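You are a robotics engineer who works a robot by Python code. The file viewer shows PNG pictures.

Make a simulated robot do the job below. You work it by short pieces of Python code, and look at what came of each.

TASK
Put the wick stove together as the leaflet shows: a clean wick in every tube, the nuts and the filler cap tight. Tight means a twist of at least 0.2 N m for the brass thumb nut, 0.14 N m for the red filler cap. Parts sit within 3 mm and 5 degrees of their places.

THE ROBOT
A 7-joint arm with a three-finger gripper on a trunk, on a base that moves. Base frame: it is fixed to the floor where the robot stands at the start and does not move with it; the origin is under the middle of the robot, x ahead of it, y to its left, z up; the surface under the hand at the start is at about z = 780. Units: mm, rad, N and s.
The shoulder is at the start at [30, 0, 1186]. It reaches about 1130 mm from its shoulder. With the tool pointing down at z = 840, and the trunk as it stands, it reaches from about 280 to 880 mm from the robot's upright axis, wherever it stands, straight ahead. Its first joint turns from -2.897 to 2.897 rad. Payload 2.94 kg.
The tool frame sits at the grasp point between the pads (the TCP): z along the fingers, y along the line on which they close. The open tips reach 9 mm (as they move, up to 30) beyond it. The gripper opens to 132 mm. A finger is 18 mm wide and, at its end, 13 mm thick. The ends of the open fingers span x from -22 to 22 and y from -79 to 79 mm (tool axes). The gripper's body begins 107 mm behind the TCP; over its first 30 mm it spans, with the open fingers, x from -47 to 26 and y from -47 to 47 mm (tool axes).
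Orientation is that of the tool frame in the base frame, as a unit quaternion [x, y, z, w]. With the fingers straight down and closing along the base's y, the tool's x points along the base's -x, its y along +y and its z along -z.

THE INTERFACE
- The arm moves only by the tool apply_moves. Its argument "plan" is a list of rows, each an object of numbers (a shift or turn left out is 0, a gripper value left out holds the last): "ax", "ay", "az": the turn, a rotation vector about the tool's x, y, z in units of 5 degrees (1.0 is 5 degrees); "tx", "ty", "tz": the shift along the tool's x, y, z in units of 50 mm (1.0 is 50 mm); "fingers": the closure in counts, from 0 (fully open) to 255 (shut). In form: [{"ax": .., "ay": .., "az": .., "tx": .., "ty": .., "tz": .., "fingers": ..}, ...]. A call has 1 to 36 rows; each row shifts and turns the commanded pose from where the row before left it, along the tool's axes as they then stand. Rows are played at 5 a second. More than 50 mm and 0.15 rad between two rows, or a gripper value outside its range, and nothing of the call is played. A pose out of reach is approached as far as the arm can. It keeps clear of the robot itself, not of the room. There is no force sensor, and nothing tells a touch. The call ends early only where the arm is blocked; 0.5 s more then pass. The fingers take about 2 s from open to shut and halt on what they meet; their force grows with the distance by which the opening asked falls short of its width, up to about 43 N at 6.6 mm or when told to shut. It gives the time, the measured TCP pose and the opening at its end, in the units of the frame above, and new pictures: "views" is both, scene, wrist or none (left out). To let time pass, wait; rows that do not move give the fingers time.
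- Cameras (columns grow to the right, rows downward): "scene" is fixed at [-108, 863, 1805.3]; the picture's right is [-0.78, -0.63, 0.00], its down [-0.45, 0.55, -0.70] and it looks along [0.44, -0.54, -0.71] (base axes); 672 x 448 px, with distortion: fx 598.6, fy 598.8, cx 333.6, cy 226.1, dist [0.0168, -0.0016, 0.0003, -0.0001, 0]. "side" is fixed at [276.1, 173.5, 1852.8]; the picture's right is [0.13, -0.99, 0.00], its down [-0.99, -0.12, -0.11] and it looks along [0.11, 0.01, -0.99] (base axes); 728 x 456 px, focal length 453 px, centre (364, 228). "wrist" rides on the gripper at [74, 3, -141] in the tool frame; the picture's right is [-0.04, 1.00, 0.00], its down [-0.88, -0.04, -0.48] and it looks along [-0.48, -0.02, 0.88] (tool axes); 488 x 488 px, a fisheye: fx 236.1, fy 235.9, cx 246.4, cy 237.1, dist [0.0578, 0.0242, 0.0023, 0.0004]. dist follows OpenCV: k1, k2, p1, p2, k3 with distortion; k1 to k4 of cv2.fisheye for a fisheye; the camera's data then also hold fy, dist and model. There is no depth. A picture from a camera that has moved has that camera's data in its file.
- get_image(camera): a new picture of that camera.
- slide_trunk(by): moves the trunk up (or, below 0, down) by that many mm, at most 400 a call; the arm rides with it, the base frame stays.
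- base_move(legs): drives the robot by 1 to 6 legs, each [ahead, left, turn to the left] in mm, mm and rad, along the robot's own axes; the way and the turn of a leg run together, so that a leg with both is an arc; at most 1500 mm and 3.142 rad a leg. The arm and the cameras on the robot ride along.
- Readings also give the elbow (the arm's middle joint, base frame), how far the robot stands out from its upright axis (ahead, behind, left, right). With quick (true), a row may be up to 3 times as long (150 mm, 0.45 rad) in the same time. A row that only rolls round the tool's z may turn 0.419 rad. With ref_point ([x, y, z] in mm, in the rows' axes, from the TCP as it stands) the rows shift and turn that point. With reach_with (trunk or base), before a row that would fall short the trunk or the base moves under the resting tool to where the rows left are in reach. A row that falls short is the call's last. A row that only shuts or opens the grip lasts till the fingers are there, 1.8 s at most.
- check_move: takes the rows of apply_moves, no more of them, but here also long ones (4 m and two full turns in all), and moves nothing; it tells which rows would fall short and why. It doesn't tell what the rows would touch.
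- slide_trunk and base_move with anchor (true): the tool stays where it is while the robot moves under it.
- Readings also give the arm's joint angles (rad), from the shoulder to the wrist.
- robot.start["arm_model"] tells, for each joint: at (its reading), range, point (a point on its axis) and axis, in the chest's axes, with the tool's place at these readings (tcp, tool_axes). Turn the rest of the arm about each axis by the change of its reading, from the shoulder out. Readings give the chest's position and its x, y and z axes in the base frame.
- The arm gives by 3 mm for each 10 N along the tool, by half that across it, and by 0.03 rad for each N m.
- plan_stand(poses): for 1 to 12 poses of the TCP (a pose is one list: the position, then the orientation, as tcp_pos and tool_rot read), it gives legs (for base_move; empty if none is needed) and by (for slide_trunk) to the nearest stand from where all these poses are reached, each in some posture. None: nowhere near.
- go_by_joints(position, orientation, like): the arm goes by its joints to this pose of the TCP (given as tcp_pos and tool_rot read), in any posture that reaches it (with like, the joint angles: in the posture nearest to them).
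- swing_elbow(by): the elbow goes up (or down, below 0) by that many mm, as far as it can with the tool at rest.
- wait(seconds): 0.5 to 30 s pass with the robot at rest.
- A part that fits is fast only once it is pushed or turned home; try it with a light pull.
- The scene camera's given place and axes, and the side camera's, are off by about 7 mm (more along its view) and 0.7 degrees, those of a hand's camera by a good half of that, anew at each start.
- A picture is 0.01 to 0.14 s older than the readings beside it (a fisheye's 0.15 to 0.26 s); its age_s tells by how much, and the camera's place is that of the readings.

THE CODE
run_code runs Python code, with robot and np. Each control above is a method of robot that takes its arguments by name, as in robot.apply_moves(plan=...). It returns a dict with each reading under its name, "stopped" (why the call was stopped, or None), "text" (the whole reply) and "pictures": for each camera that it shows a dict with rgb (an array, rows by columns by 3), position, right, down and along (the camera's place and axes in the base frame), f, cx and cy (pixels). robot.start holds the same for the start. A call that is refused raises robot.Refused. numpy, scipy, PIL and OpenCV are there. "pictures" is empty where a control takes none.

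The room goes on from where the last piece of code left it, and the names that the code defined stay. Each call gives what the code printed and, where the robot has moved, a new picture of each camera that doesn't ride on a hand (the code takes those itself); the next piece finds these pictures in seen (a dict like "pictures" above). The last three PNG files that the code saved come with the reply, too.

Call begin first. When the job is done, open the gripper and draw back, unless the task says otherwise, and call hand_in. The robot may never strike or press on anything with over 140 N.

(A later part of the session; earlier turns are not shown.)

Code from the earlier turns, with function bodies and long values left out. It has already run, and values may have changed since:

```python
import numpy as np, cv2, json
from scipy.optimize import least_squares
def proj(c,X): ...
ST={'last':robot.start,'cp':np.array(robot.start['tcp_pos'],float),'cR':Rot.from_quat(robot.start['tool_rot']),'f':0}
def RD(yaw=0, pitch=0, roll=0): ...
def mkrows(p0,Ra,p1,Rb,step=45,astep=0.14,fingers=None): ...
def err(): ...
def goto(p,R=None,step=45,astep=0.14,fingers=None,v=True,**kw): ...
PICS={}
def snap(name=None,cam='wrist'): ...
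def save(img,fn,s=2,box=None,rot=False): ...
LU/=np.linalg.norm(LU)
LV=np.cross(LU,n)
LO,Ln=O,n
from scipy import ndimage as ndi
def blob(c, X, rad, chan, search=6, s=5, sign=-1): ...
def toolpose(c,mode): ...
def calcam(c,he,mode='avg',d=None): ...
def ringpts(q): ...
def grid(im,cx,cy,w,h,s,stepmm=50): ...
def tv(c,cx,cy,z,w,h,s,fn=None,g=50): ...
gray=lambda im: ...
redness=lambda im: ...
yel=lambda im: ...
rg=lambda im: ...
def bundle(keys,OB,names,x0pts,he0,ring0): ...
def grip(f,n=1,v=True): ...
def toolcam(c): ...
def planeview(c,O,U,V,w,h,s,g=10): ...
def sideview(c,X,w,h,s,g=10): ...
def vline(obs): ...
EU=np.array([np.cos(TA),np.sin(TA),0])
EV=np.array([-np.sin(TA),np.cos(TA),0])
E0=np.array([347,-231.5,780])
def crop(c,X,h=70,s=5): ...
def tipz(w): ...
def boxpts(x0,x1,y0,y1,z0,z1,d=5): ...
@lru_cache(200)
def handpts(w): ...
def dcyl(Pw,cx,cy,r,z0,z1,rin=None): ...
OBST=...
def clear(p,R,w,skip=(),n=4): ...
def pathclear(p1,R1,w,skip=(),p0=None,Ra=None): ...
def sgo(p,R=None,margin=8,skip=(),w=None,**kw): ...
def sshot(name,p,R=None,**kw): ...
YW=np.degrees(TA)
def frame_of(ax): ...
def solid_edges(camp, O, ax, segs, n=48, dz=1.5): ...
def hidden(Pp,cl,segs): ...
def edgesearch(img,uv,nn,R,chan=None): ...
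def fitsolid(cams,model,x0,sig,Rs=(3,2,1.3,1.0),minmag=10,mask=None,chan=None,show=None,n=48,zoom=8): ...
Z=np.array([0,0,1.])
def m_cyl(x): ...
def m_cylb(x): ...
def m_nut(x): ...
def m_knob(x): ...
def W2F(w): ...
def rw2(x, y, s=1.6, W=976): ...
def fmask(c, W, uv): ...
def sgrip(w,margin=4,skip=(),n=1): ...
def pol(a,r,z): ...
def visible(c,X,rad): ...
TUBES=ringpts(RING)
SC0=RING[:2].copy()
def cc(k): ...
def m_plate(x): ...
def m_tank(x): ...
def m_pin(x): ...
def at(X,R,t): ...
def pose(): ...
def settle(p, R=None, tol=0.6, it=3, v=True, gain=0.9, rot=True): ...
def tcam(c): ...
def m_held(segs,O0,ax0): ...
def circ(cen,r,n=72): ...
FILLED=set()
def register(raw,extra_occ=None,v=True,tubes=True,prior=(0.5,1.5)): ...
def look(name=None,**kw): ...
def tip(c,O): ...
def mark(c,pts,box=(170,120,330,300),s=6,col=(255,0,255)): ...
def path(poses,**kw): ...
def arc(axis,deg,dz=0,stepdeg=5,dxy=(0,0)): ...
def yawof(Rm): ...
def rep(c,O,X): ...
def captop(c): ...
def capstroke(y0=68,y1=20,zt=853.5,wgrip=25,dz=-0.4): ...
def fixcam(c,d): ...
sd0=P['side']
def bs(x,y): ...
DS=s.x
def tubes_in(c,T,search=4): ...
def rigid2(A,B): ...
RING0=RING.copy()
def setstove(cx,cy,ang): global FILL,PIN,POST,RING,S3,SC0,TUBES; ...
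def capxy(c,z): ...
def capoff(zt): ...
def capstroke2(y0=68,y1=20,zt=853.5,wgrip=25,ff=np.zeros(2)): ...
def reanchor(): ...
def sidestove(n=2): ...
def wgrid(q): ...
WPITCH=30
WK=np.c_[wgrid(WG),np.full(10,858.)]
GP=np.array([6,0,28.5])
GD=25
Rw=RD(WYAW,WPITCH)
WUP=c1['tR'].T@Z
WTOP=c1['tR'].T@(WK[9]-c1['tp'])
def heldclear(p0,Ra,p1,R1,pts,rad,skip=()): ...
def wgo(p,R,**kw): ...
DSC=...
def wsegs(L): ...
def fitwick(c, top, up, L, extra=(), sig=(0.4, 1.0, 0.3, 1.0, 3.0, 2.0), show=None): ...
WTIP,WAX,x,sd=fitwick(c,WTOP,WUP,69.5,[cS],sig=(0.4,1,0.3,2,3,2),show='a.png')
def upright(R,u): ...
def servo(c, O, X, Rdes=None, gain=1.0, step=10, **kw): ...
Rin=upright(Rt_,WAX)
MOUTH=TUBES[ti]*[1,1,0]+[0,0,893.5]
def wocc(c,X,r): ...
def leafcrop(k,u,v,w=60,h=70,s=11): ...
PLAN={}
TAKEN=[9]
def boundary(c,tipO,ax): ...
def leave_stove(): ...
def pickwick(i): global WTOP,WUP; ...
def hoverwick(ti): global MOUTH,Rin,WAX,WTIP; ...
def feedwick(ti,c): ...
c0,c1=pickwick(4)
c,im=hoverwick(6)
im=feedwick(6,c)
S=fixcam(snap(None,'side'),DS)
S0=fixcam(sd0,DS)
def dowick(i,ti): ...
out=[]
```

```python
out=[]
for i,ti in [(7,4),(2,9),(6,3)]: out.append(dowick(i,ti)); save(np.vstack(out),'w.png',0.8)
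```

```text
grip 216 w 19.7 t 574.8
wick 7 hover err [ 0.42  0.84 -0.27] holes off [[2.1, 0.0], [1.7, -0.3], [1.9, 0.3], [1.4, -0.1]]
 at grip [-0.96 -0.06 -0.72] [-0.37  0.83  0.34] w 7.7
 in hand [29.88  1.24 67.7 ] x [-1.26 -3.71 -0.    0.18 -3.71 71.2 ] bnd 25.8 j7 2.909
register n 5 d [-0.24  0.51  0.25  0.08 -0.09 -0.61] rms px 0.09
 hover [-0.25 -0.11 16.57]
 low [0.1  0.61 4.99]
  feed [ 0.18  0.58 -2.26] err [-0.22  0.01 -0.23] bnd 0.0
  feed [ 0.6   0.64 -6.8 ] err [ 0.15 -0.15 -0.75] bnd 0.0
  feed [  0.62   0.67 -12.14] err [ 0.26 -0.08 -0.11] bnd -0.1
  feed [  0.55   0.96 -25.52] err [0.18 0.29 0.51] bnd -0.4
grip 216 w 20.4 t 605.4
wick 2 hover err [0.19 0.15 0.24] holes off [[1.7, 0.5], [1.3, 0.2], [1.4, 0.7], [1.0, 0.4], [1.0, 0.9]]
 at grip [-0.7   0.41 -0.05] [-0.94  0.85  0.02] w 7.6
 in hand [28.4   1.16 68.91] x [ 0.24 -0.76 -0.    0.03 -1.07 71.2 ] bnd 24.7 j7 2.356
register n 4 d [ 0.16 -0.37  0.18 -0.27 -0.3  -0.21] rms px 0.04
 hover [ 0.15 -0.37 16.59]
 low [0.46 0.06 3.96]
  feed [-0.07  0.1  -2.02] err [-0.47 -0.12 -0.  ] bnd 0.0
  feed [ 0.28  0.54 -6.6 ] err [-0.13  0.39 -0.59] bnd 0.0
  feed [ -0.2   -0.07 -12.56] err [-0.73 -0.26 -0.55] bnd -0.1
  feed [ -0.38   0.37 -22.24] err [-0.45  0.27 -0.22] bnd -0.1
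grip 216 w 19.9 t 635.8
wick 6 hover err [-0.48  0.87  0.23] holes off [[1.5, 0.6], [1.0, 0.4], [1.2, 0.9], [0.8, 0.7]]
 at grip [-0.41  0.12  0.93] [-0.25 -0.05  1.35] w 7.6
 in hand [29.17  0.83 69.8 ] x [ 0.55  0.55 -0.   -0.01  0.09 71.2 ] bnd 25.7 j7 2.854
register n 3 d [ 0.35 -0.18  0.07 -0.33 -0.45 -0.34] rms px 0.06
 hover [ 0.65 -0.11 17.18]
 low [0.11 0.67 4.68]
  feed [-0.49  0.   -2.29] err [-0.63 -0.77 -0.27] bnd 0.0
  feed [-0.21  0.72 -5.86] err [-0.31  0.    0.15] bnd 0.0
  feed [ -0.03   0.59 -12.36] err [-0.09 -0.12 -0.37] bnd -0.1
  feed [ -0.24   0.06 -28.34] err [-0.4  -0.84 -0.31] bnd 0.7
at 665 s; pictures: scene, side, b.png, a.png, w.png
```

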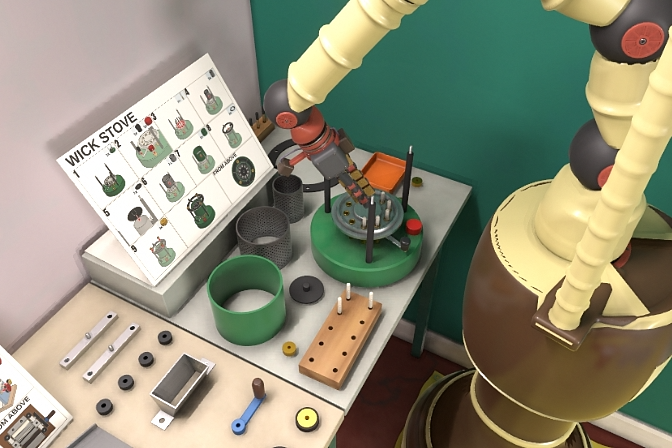

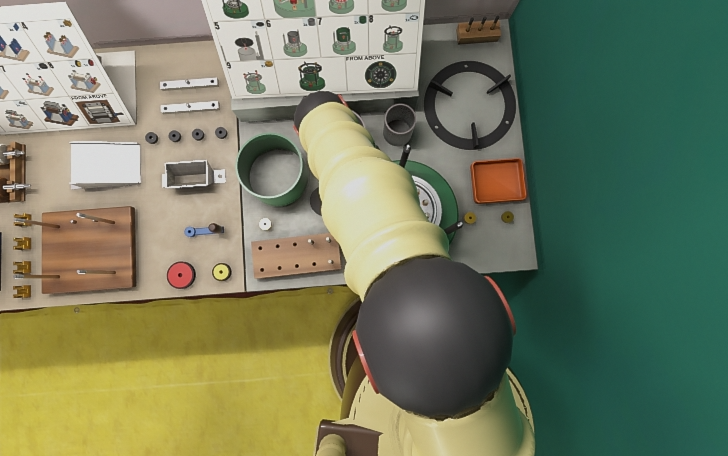

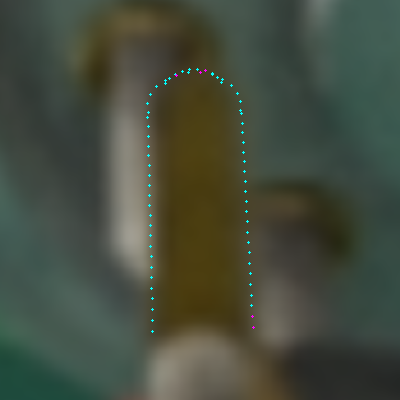

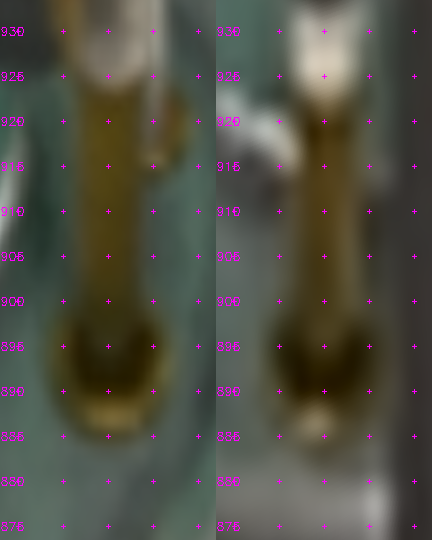

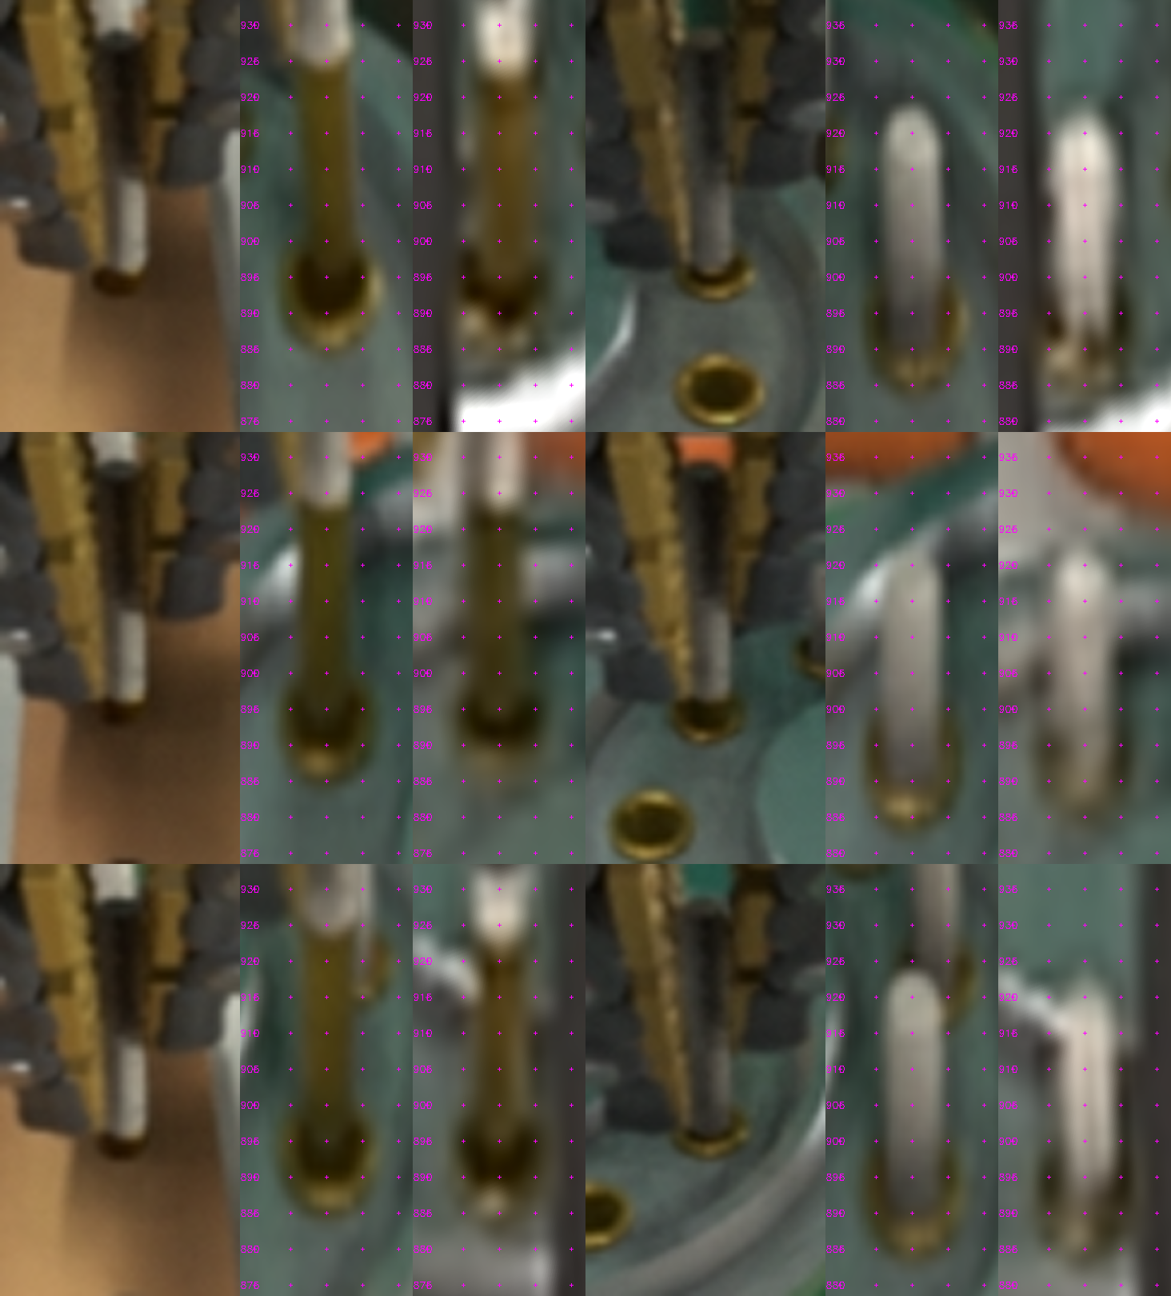

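```python
WK=WK+[1.1,0.3,0]
def hoverwick(ti,H=17):
    global WTIP,WAX,MOUTH,Rin
    Rt_=RD(PLAN[ti][0],WPITCH); Rm=RD(-105,WPITCH); MOUTH=TUBES[ti]*[1,1,0]+[0,0,893.5]
    wgo(at(pol(70,150,990),Rm,GP),Rm,v=False); wgo(at(pol(70,30,990),Rm,GP),Rm,v=False)
    pT=at([*TUBES[ti,:2],980],Rt_,GP)
    t=robot.check_move(plan=mkrows(ST['cp'],ST['cR'],pT,Rt_)+mkrows(pT,Rt_,pT-[0,0,69],Rt_))['text']
    if 'every row' not in t: raise RuntimeError(t)
    wgo(pT,Rt_,v=False); reanchor(); c=look(v=False)
    top=WTOP*[1,0,1]+[0,0.1,0]
    WTIP,WAX,x,sd=fitwick(c,top,WUP,71.2,sig=(1.0,0.15,0.01,0.7,2,0.01),show='b.png'); b=boundary(c,WTIP,WAX); print(' in hand',WTIP,'x',x,'bnd %.1f'%b,'j7',ST['last']['joint angles'][6])
    if abs(x[0])>3 or abs(x[3])>3 or abs(x[4])>3 or abs(b-25.2)>1.8: raise RuntimeError('odd wick pose')
    Rin=upright(Rt_,WAX)
    for it in range(4):
        servo(c,WTIP,MOUTH+[0,0,H],Rin,gain=1 if it==0 else 0.8); c=look(extra_occ=wocc,v=(it==0)); e=tip(c,WTIP)-MOUTH
        if np.abs(e[:2]).max()<0.45: break
    print(' hover',e)
    servo(c,WTIP,MOUTH+[0,0,4],Rin,gain=np.array([.6,.6,1])); c=look(extra_occ=wocc,v=False); print(' low',tip(c,WTIP)-MOUTH)
    cS=fixcam(snap(None,'scene'),DSC)
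    return c,np.hstack([sideview(c,MOUTH+[0,0,10],24,60,9,g=5),sideview(cS,MOUTH+[0,0,10],24,60,9,g=5)])
def dowick(i,ti,H=17):
    leave_stove(); c0,c1=pickwick(i); c,im=hoverwick(ti,H); save(im,'a.png',1); im2=feedwick(ti,c)
    return np.hstack([cv2.resize(c1['rgb'][160:250,225:275][::-1,::-1],None,fx=6,fy=6,interpolation=cv2.INTER_CUBIC),im,im2])
out=[]
for i,ti in [(1,0),(5,2)]: out.append(dowick(i,ti,22)); save(np.vstack(out),'w.png',0.9)
```

```text
grip 216 w 20.4 t 668.0
wick 1 hover err [-0.49 -0.78  1.28] holes off [[0.8, -0.3], [0.5, -0.5], [0.6, -0.1], [0.3, -0.4], [0.3, 0.2]]
 at grip [ 0.35 -0.22  0.46] [0.13 0.14 0.28] w 7.7
 in hand [28.48  0.82 69.27] x [ 0.61  0.04 -0.   -0.18 -0.33 71.2 ] bnd 25.1 j7 2.382
register n 3 d [-0.52 -0.13  0.36 -0.27  0.18 -0.08] rms px 0.09
 hover [ 0.    0.16 21.65]
 low [ 0.11 -0.18  3.6 ]
  feed [-0.32 -0.41 -1.82] err [-0.43 -0.22  0.18] bnd 0.0
  feed [-0.43 -0.46 -6.19] err [-0.79 -0.45 -0.18] bnd 0.0
  feed [ -0.37   0.08 -10.99] err [-0.52  0.04  1.03] bnd 0.0
  feed [ -0.14  -0.31 -25.42] err [-0.22 -0.08  0.57] bnd -0.2
grip 216 w 20.4 t 698.6
wick 5 hover err [1.46 0.26 0.93] holes off [[1.6, 0.2], [1.3, 0.1], [1.5, 0.3], [1.2, 0.2]]
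 at grip [-0.39  1.38 -1.21] [-0.24  1.   -1.15] w 7.6
 in hand [28.92  0.34 67.25] x [-0.92  1.72 -0.    0.54  1.2  71.2 ] bnd 25.6 j7 2.859
register n 2 d [ 0.13  0.32 -0.2   0.29 -0.04  0.1 ] rms px 0.04
 hover [ 0.2  -0.22 21.97]
 low [-0.18 -0.88  4.01]
  feed [-0.55 -1.44 -1.98] err [-0.38 -0.62  0.02] bnd 0.0
  feed [ 0.2   0.09 -5.86] err [0.34 0.59 0.18] bnd 0.0
  feed [ -0.19   0.2  -11.25] err [-0.24  0.78  0.8 ] bnd 0.0
  feed [ -0.01  -0.2  -27.71] err [0.04 0.25 0.35] bnd 0.1
at 727 s; pictures: scene, side, b.png, a.png, w.png
```

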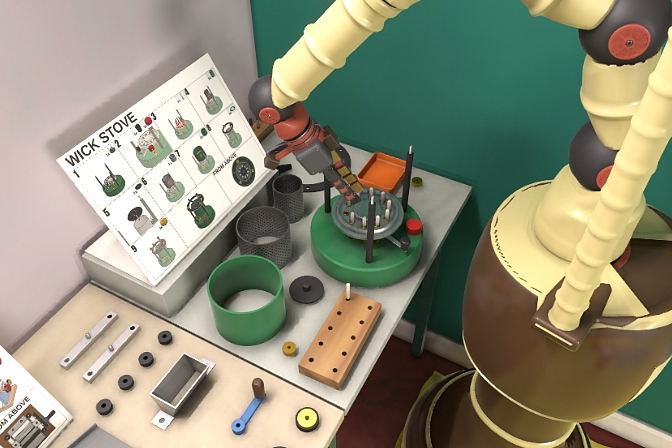

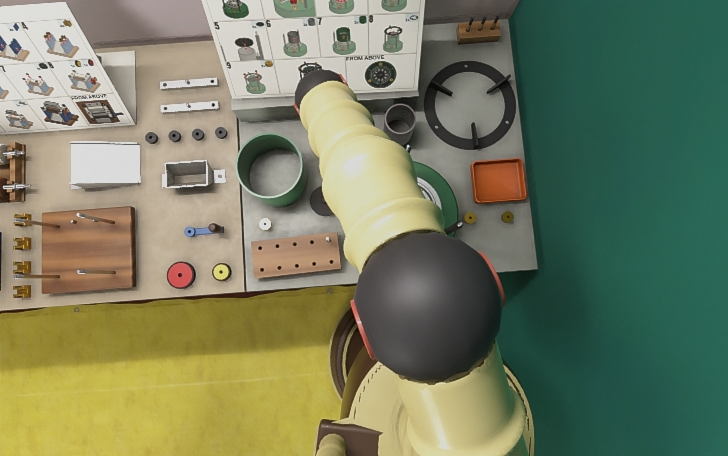

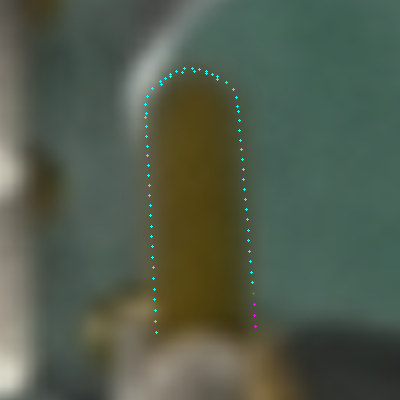

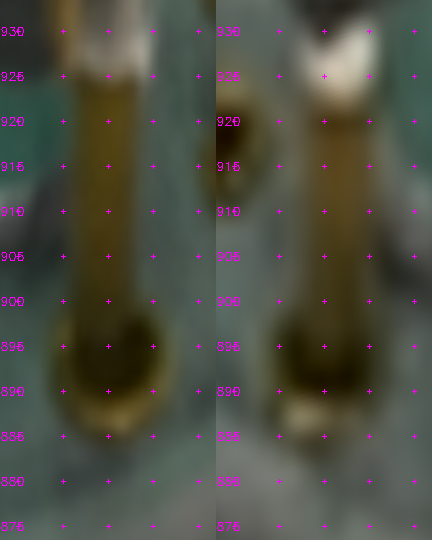

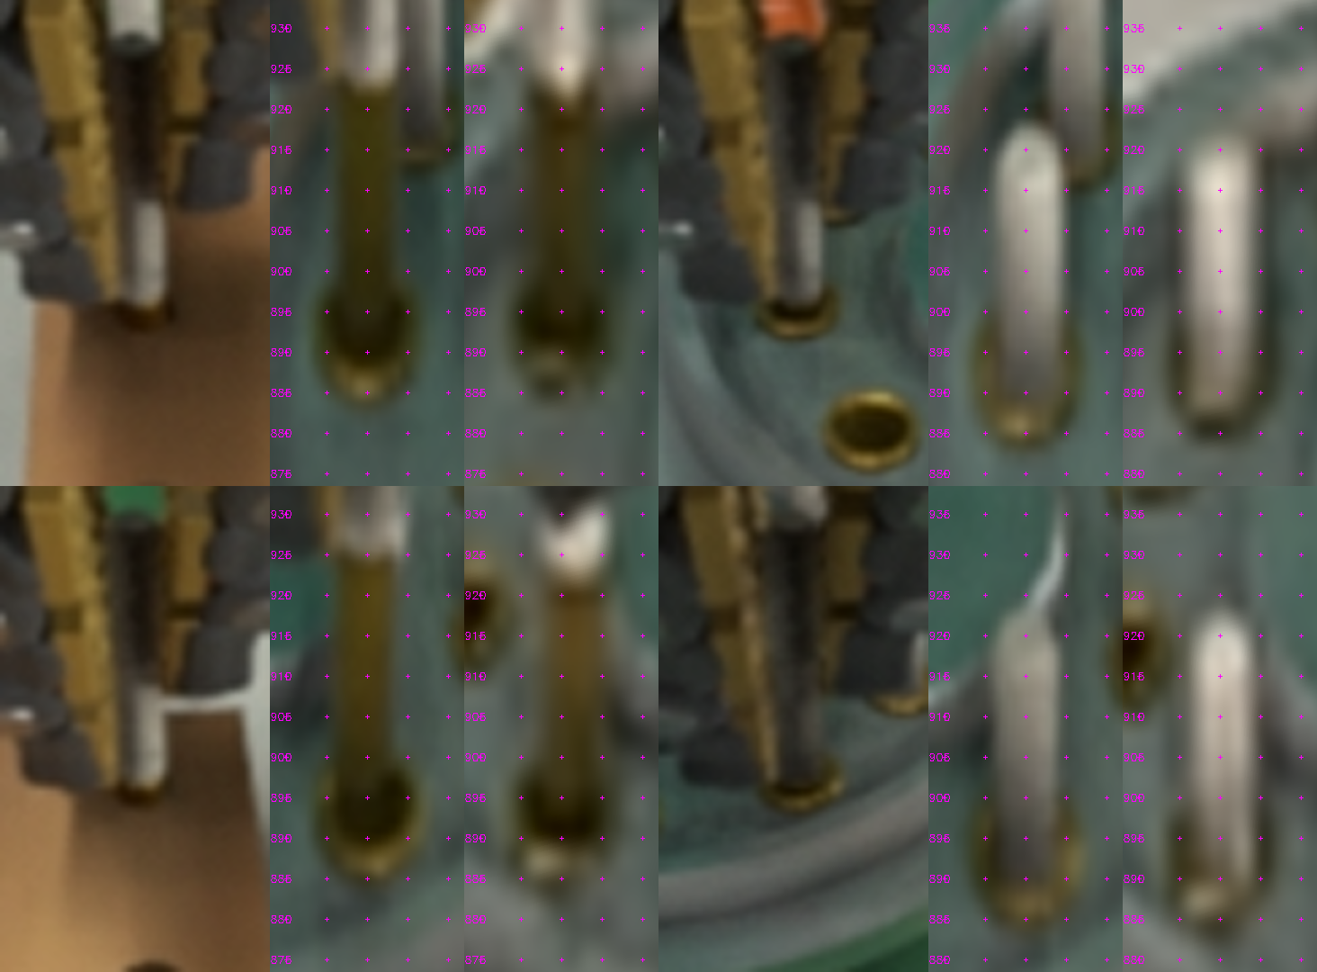

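```python
leave_stove(); c0,c1=pickwick(0); c,im=hoverwick(1,24); save(im,'a.png',1.5)
```

```text
grip 216 w 20.5 t 729.3
wick 0 hover err [1.87 1.14 0.46] holes off [[1.5, 0.3], [1.1, 0.1], [1.3, 0.6], [0.9, 0.4], [1.1, 0.8]]
 at grip [ 0.57  0.05 -0.86] [-0.01 -0.99  0.35] w 7.9
 in hand [30.13  0.64 67.63] x [-0.46 -0.02 -0.    0.26 -0.17 71.2 ] bnd 24.9 j7 2.473
register n 1 d [-0.15 -0.27  0.21 -0.23  0.13 -0.01] rms px 0.03
 hover [ 0.02  1.35 24.68]
register: no tubes
 low [-1.16  0.24  4.  ]
at 751 s; pictures: scene, side, b.png, a.png
```

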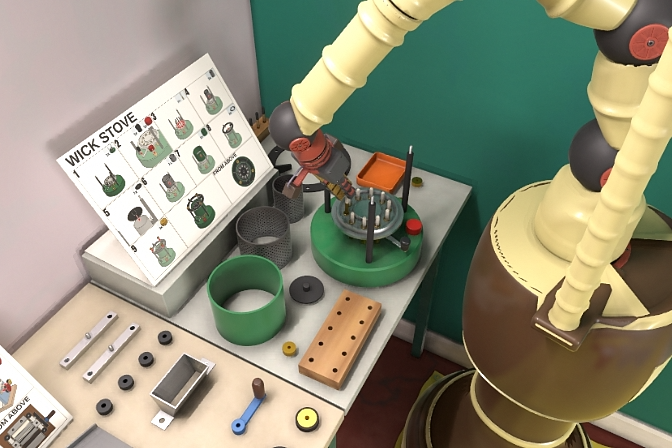

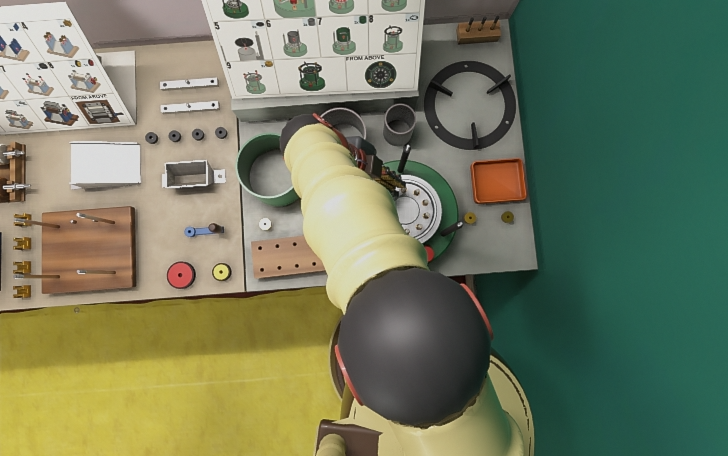

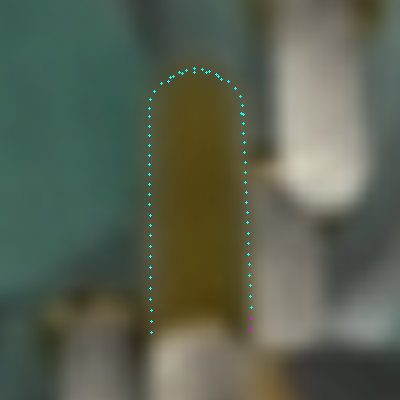

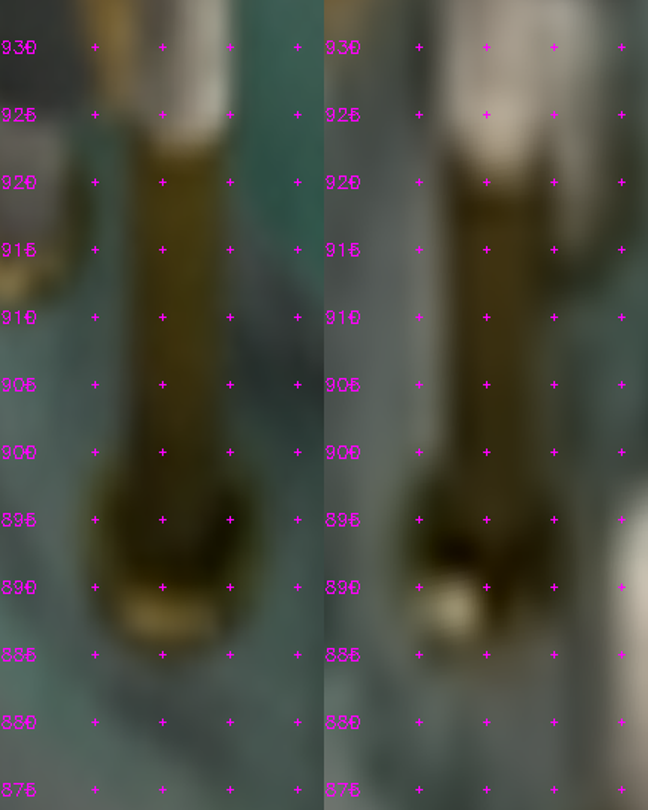

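```python
goto(ST['cp']+[0.4,0.3,0],v=False); c=look(v=False); im=feedwick(1,c); save(im,'a.png',1)
sgo(ST['cp']*[1,1,0]+[0,0,1075]); sgo([432,101,1080],RD(-60,10)); sgrip(100)
c=cc(sshot('wall0',[440,101,1075],RD(YW,0)))
sgo([440,200,1080]); c=cc(sshot('wall1',[470,260,1040],RD(-100,20)))
save(np.hstack([PICS['wall0']['rgb'][70:230,160:340],PICS['wall1']['rgb'][190:350,160:340]]),'b.png',5,rot=True)
```

```text
register: no tubes
  feed [-0.1   1.01 -3.11] err [ 0.37  0.61 -1.12] bnd 0.0
register: no tubes
  feed [-0.22  1.87 -5.86] err [0.29 1.42 0.14] bnd 0.0
register: no tubes
  feed [  0.05   0.73 -12.04] err [ 0.5   0.33 -0.04] bnd -0.8
register: no tubes
  feed [ -0.02   0.96 -27.19] err [ 0.67  0.44 -1.18] bnd 0.2
register: no tubes
clear (31.6, 'fing', 'postF', np.float64(0.0))
t 760.1 tcp [461.4, 144.1, 1074.4] err [-0.1   0.28 -0.6 ] [ 0.02 -0.6   0.09] w 14.3
clear (48.7, 'tips', 'studF', np.float64(0.0))
t 761.5 tcp [431.5, 99.5, 1081.2] err [-0.5 -1.5  1.2] [ 0.29 -0.76  0.19] w 14.3
grip 62 w 99.6 t 763.2
clear (41.0, 'tips', 'studF', np.float64(0.08))
t 765.5 tcp [439.1, 99.6, 1074.7] err [-0.9 -1.4 -0.3] [ 0.27 -0.43  0.26] w 99.6
clear (44.6, 'tips', 'studL', np.float64(0.22))
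t 767.0 tcp [440.1, 199.8, 1079.2] err [ 0.1 -0.2 -0.8] [-0.18 -0.48  0.15] w 99.6
clear (39.8, 'tips', 'studL', np.float64(0.55))
t 770.3 tcp [469.5, 260.3, 1040.9] err [-0.5  0.3  0.9] [-0.23 -0.36 -0.07] w 99.6
at 771 s; pictures: scene, side, a.png, b.png
```

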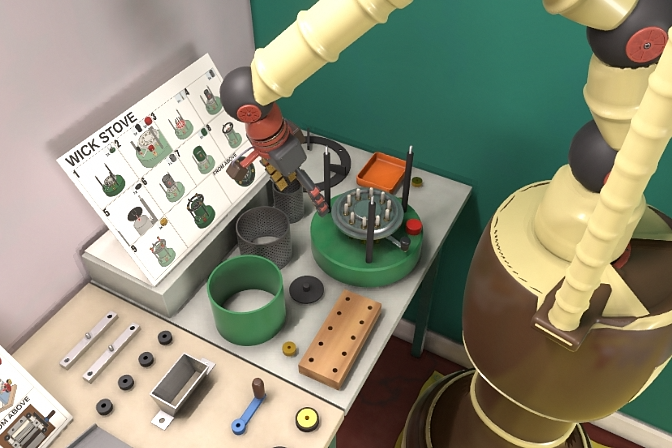

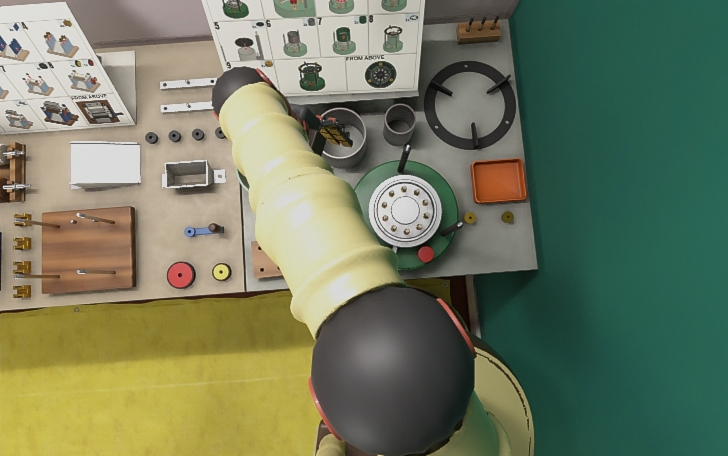

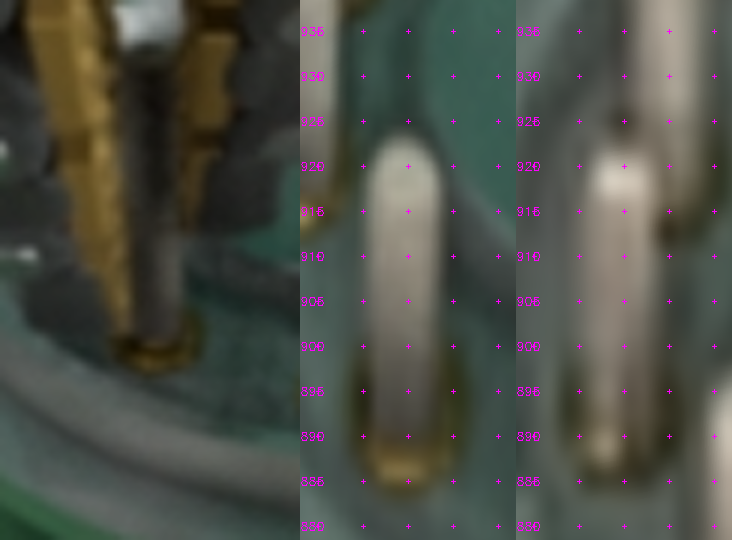

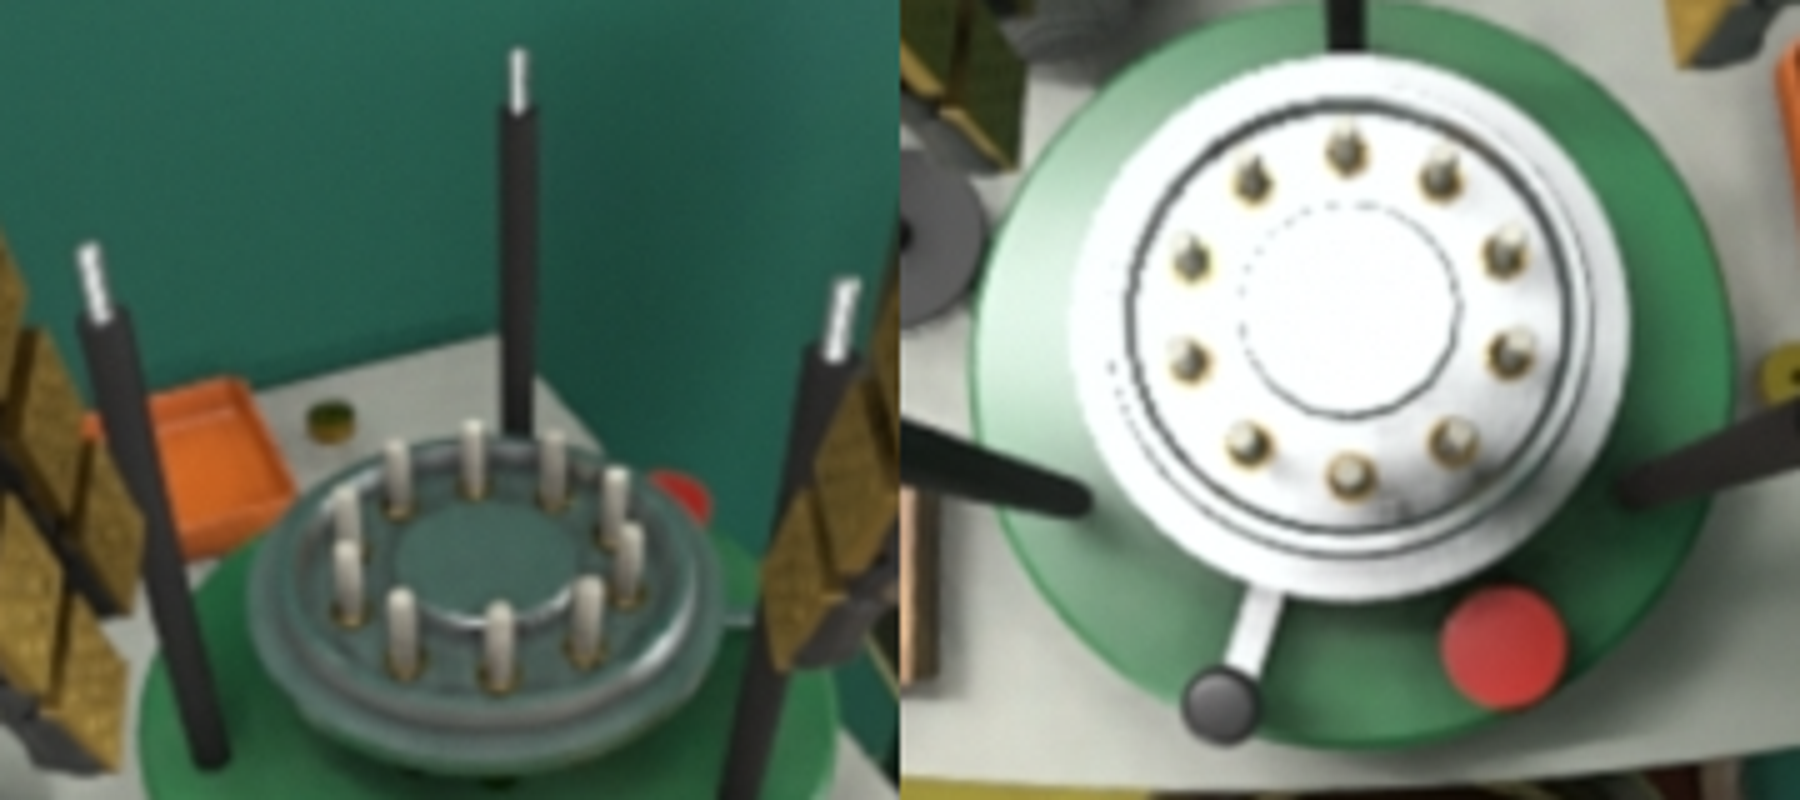

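```python
sgrip(132)
sshot('sl0',[560,200,1060],RD(-100,0),v=False); sshot('sl1',[590,170,1080],RD(0,0),v=False); sshot('sl2',[560,330,1020],RD(0,0),v=False); sshot('sl3',[520,330,1000],RD(80,0),v=False)
def m_tube(x): return np.array([x[0],x[1],0]),Z,[dict(r=x[2],rin=x[3],hollow=True,z0=x[4],z1=x[5],e='tibs')]
def pmask(c,W,uv):
    ok=fmask(c,W,uv); s=np.linspace(0.01,1,200); L=(W[:,None]+(c['position']-W)[:,None]*s[None,:,None])
    for k in MASKOB:
        ok&=dcyl(L.reshape(-1,3),*OBST[k]).reshape(len(W),-1).min(1)>1
    return ok
MASKOB=['postF','postL','postR','studF','studL','studR','tank','plate']
SL={}
for nm,x0,keys,fn in [('inner',[636,130,33,30,781,872],['sl0','sl1','k4','k2'],'a.png'),('outer',[590,262,58,55,781,872],['sl1','sl2','k4','sl3'],'b.png'),('green',[493,398,72,68,781,882],['sl2','s0','k4','wk2'],'w.png')]:
    # rough start from the overhead view's rim
    best=None
    for z1 in(865,875,885):
        x,sd,r_=fitsolid([cc(k) for k in keys],m_tube,x0[:5]+[z1],[8,8,5,5,1,10],mask=pmask,Rs=(6,4,2,1.2,1),n=60)
        if best is None or r_<best[1]: best=(x,r_)
    x,sd,r_=fitsolid([cc(k) for k in keys],m_tube,best[0],[8,8,5,5,1,10],mask=pmask,Rs=(2,1.2,1),n=60,show=fn); SL[nm]=x; print(nm,x,r_)
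```

```text
grip 0 w 131.9 t 772.1
inner [638.1  133.5   31.54  31.55 765.11 874.34] 0.13798528826631415
outer [590.78 262.53  56.95  56.93 752.29 872.97] 0.3782718564364745
green [493.56 405.29  71.13  71.07 779.63 887.56] 0.35957124056639894
at 782 s; pictures: scene, side, a.png, b.png, w.png
```

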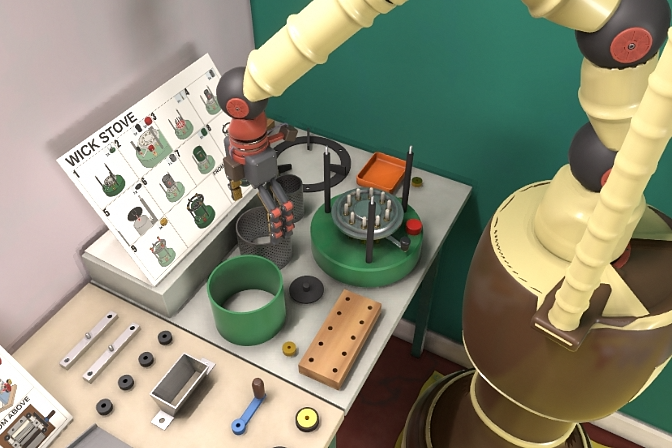

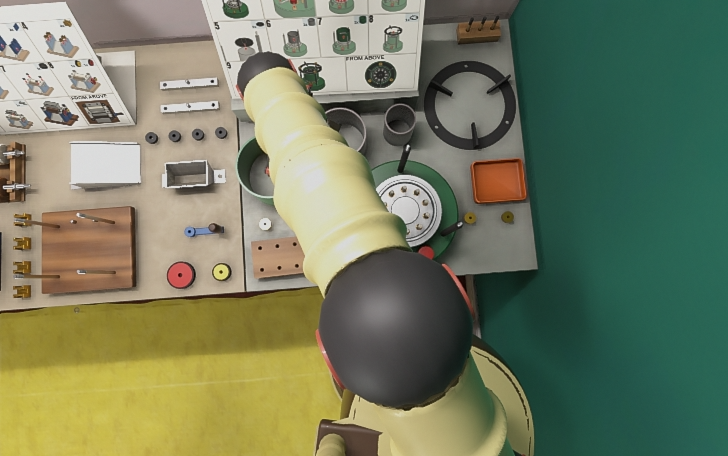

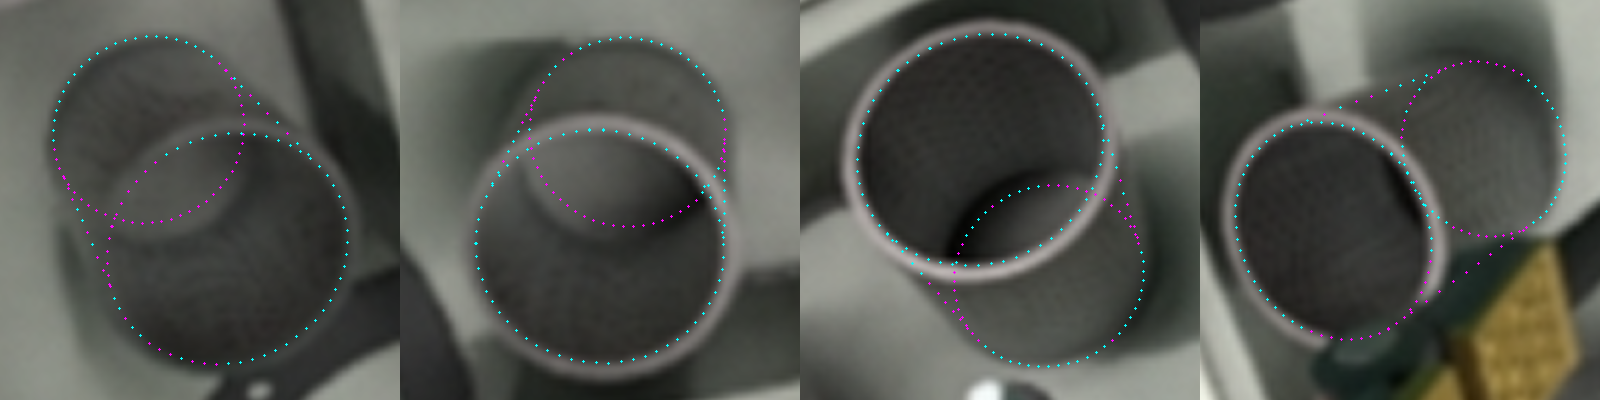

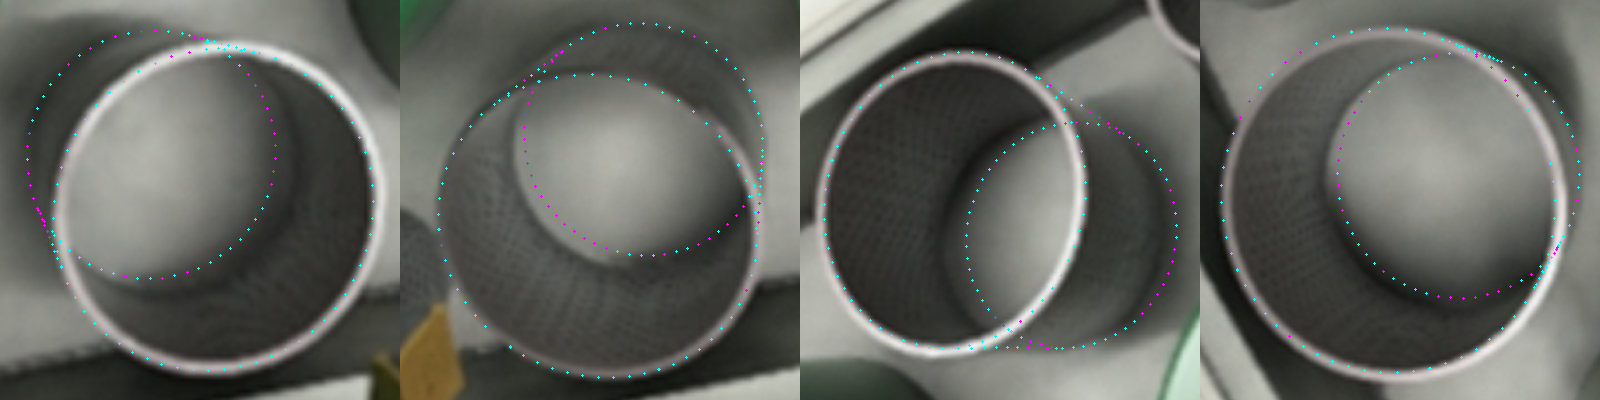

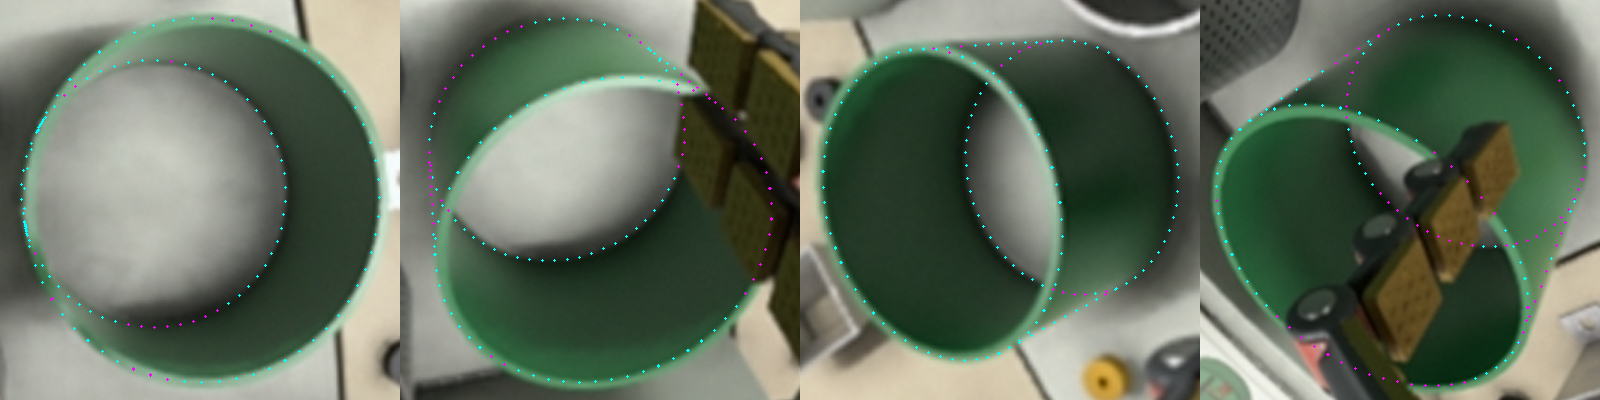

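```python
def ridgesearch(g,uv,nn,R,hw):
    t=np.arange(-R-hw*2-1,R+hw*2+1.01,0.25); pts=(uv[:,None]+nn[:,None]*t[None,:,None]).astype(np.float32)
    v=cv2.remap(g,pts[...,0],pts[...,1],cv2.INTER_CUBIC); k=int(round(hw*1.6*4)); v=ndi.gaussian_filter1d(v,1.5,axis=1)
    s=np.minimum(v[:,k:-k]-v[:,:-2*k],v[:,k:-k]-v[:,2*k:]); t=t[k:-k]; s=np.where(abs(t)<=R,s,-99); j=s.argmax(1)
    return t[j],s[np.arange(len(j)),j]
def fitrim(cams,model,x0,sig,Rs=(6,3,1.5,1.2),mask=None,show=None,n=120,wall=4.,minmag=6):
    x=np.array(x0,float);x0=x.copy();sig=np.array(sig,float); a=np.arange(n)*2*np.pi/n
    def pts(x):
        O,ax,r=model(x); F=frame_of(ax); return O+np.c_[r*np.cos(a),r*np.sin(a),0*a]@F.T,np.c_[-np.sin(a),np.cos(a),0*a]@F.T
    gs=[c['rgb'].astype(np.float32).mean(2) for c in cams]
    for R in Rs:
        data=[]
        for c,g in zip(cams,gs):
            W,T=pts(x); uv=proj(c,W); tg=proj(c,W+.1*T)-uv; tg/=np.linalg.norm(tg,axis=1)[:,None]; nn=np.c_[-tg[:,1],tg[:,0]]
            hw=max(1.0,wall/2*c['f']/np.linalg.norm(W.mean(0)-c['position'])); off,mag=ridgesearch(g,uv,nn,R,hw); ok=(mag>minmag)&(uv>4).all(1)&(uv<[g.shape[1]-5,g.shape[0]-5]).all(1)
            if mask: ok&=mask(c,W,uv)
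            data.append((c,ok,uv+nn*off[:,None],nn))
        s=least_squares(lambda x:np.r_[np.concatenate([(((proj(c,pts(x)[0])-tg)*nn).sum(1))[ok]/0.3 for c,ok,tg,nn in data]),(x-x0)/sig],x,loss='cauchy'); x=s.x
    if show:
        ims=[]
        for c,ok,tg,nn in data:
            uv=proj(c,pts(x)[0]); m=(uv.min(0)+uv.max(0))/2; h=max(np.ptp(uv,axis=0))/2+6; z=400/(2*h); M=np.array([[z,0,200-z*m[0]],[0,z,200-z*m[1]]]); im=cv2.warpAffine(c['rgb'],M,(400,400),flags=cv2.INTER_CUBIC)
            for p,o_ in zip(uv,ok): cv2.circle(im,tuple(np.round(M@[*p,1]).astype(int)),1,(0,255,255) if o_ else (255,0,255),-1)
            ims.append(im)
        save(np.hstack(ims),show,1)
    return x,float(np.median(abs(s.fun))*.3),[int(d[1].sum()) for d in data]
def radial(c,O,r0,r1,mask=None):
    rr=np.arange(r0,r1,0.25); a=np.arange(180)*np.pi/90; W=np.array(O)+np.stack([rr[None]*np.cos(a)[:,None],rr[None]*np.sin(a)[:,None],0*rr[None]*a[:,None]],-1)
    uv=proj(c,W.reshape(-1,3)).reshape(180,-1,2).astype(np.float32); return rr,cv2.remap(c['rgb'],uv[...,0],uv[...,1],cv2.INTER_CUBIC)
m_rim=lambda x:(np.array([x[0],x[1],x[3]]),Z,x[2])
ims=[]
for nm,keys in [('inner',['sl1','k4','k2','k3','s1']),('outer',['sl1','k4','sl3','k2','k6']),('green',['sl2','s0','k4','wk2','wk0'])]:
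    x0=SL[nm]; x,r_,n_=fitrim([cc(k) for k in keys]+[fixcam(sd0,DS)],m_rim,[x0[0],x0[1],x0[2]+(2 if nm=='inner' else 0),x0[5]],[8,8,5,10],mask=lambda c,W,uv:pmask(c,W,uv) if 'tR' in c else np.ones(len(W),bool),Rs=(3,2,1.5)); SL[nm+'_rim']=x; print(nm,x,r_,n_)
    for k in keys[:3]:
        rr,im=radial(cc(k),[x[0],x[1],x[3]],x[2]-8,x[2]+8); im=cv2.resize(im,(192,540)); 
        for d in range(-6,7,2): cv2.line(im,(96+d*12,0),(96+d*12,15 if d else 30),(255,0,255),1)
        ims.append(im)
save(np.hstack(ims),'a.png',1)
```

```text
inner [638.08 133.79  33.72 874.27] 0.06309976440593149 [99, 112, 82, 120, 94, 110]
outer [589.18 264.52  56.57 875.3 ] 0.17438742592991735 [120, 120, 111, 81, 76, 120]
green [495.   408.02  71.27 888.25] 0.23239716056345858 [19, 29, 57, 50, 32, 84]
at 782 s; pictures: a.png
```

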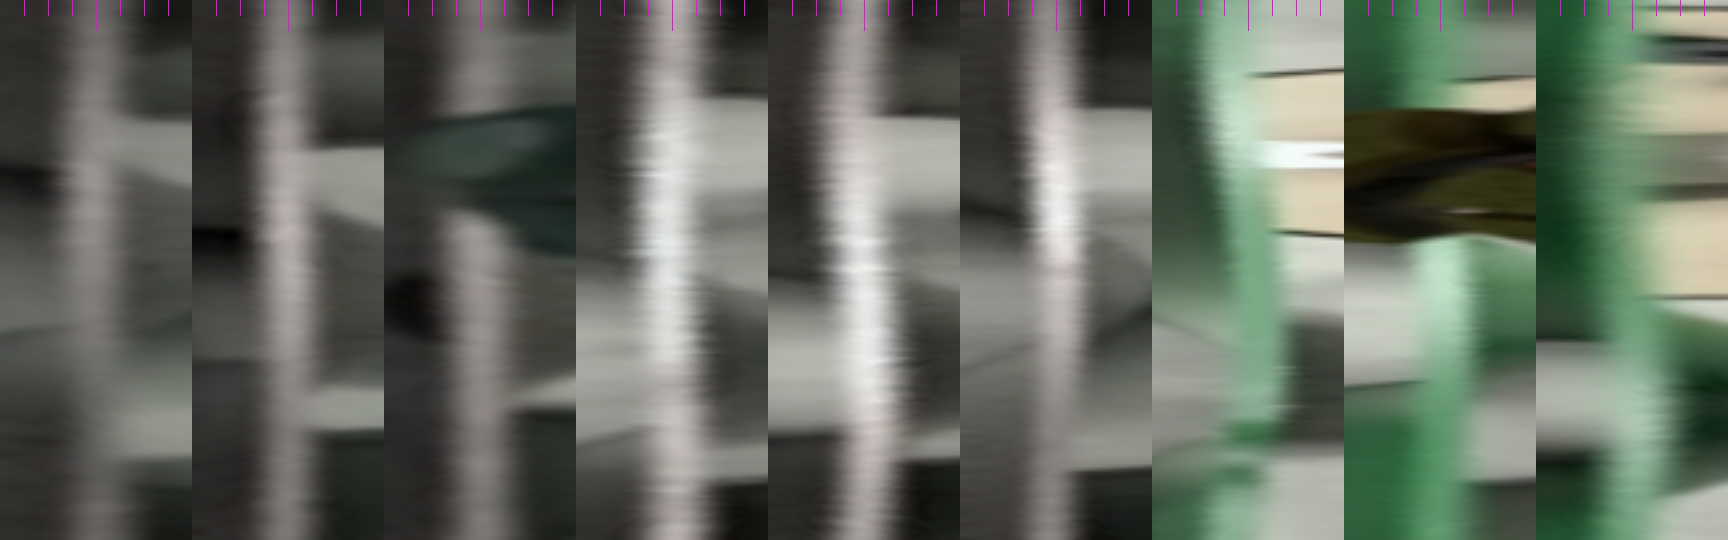

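```python
def m_plate2(x): return np.array([x[0],x[1],0]),Z,[dict(r=x[2],z0=886.7,z1=892.5,e='t')]
ref=fitsolid([fixcam(sd0,DS)],m_plate2,[*RING0[:2],78.4],[3,3,1],n=120)[0]
def sideplate(): 
    x=fitsolid([fixcam(snap(None,'side'),DS)],m_plate2,[*SC0,ref[2]],[3,3,.01],n=120)[0]; return x[:2]-ref[:2]+RING0[:2]
print(ref,sideplate(),SC0)
OBST['inner']=(638.1,133.8,35.7,780,875); OBST['outer']=(589.2,264.5,58.6,780,875); OBST['green']=(494.5,406.5,73.5,780,888)
def clear(p,R,w,skip=(),n=4):
    out=[]
    for nm,pts in handpts(int(round(w))).items():
        Pw=R.apply(pts)+p
        for on,o in OBST.items():
            if on not in skip: out.append((round(float(dcyl(Pw,*o).min()),1),nm,on))
        out.append((round(float(((Pw-E0)@EV).min()+8),1),nm,'wall'))
        if 'table' not in skip: out.append((round(float(Pw[:,2].min()-780),1),nm,'table'))
        u=(Pw-LO)@LU; dl=np.where(Pw[:,2]>888,(Pw-LO)@Ln,405-(Pw-E0)@EU); du=np.maximum(np.maximum(u-180,-255-u),0); dv=np.maximum(-180-(Pw-LO)@LV,0)
        out.append((round(float(np.where(du+dv>0,np.sqrt(np.maximum(dl,0)**2+du**2+dv**2),dl).min()),1),nm,'leaflet'))
    return sorted(out)[:n]
def m_disc(x): return np.array([x[0],x[1],0]),Z,[dict(r=x[2],z0=x[3],z1=x[4],e='tb'),dict(r=x[5],z0=x[4],z1=x[6],e='tsb',ns=6)]
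x,sd,r_=fitsolid([cc(k) for k in('wk0','wk2','s0','lv0','sl3','kp0','wp0')],m_disc,[445.4,286.2,36,785,788,6.5,805],[3,3,2,4,4,2,4],mask=pmask,show='a.png',minmag=6); print(x,sd); DISC=x
save(np.hstack([sideview(cc(k),[445.4,286.2,792],90,60,8) for k in('wp0','wk1')]),'b.png',1)
for yaw in range(-40,70,10):
    R=RD(yaw,0); print(yaw,clear(np.array([638.1,133.8,876]),R,86,('inner',),2),clear(np.array([*SC0,988]),R,86,(),1))
```

```text
[431.73 101.18  78.8 ] [429.77 101.7 ] [429.91 101.69]
[446.83 285.98  36.98 787.22 789.33   6.8  803.06] [0.06 0.05 0.05 0.21 0.14 0.05 0.17]
-40 [(-16.5, 'fing', 'leaflet'), (-8.4, 'tips', 'leaflet')] [(28.6, 'fing', 'postR')]
-30 [(-11.9, 'fing', 'leaflet'), (-4.4, 'tips', 'leaflet')] [(25.1, 'fing', 'postR')]
-20 [(-5.4, 'fing', 'leaflet'), (1.3, 'tips', 'leaflet')] [(26.0, 'fing', 'postR')]
-10 [(2.7, 'fing', 'leaflet'), (8.3, 'tips', 'leaflet')] [(25.1, 'fing', 'postR')]
0 [(4.2, 'cam', 'postF'), (8.2, 'cam', 'studF')] [(28.4, 'fing', 'postR')]
10 [(5.0, 'cam', 'postF'), (9.0, 'cam', 'studF')] [(24.0, 'fing', 'postL')]
20 [(4.4, 'cam', 'postF'), (8.4, 'cam', 'studF')] [(21.2, 'fing', 'postL')]
30 [(15.1, 'fing', 'outer'), (18.0, 'cam', 'postF')] [(24.4, 'fing', 'postL')]
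40 [(8.8, 'fing', 'leaflet'), (12.3, 'fing', 'outer')] [(26.0, 'fing', 'postL')]
50 [(0.3, 'fing', 'leaflet'), (6.8, 'tips', 'leaflet')] [(24.5, 'fing', 'postL')]
60 [(-6.4, 'fing', 'leaflet'), (0.9, 'tips', 'leaflet')] [(21.2, 'fing', 'postL')]
at 782 s; pictures: a.png, b.png
```

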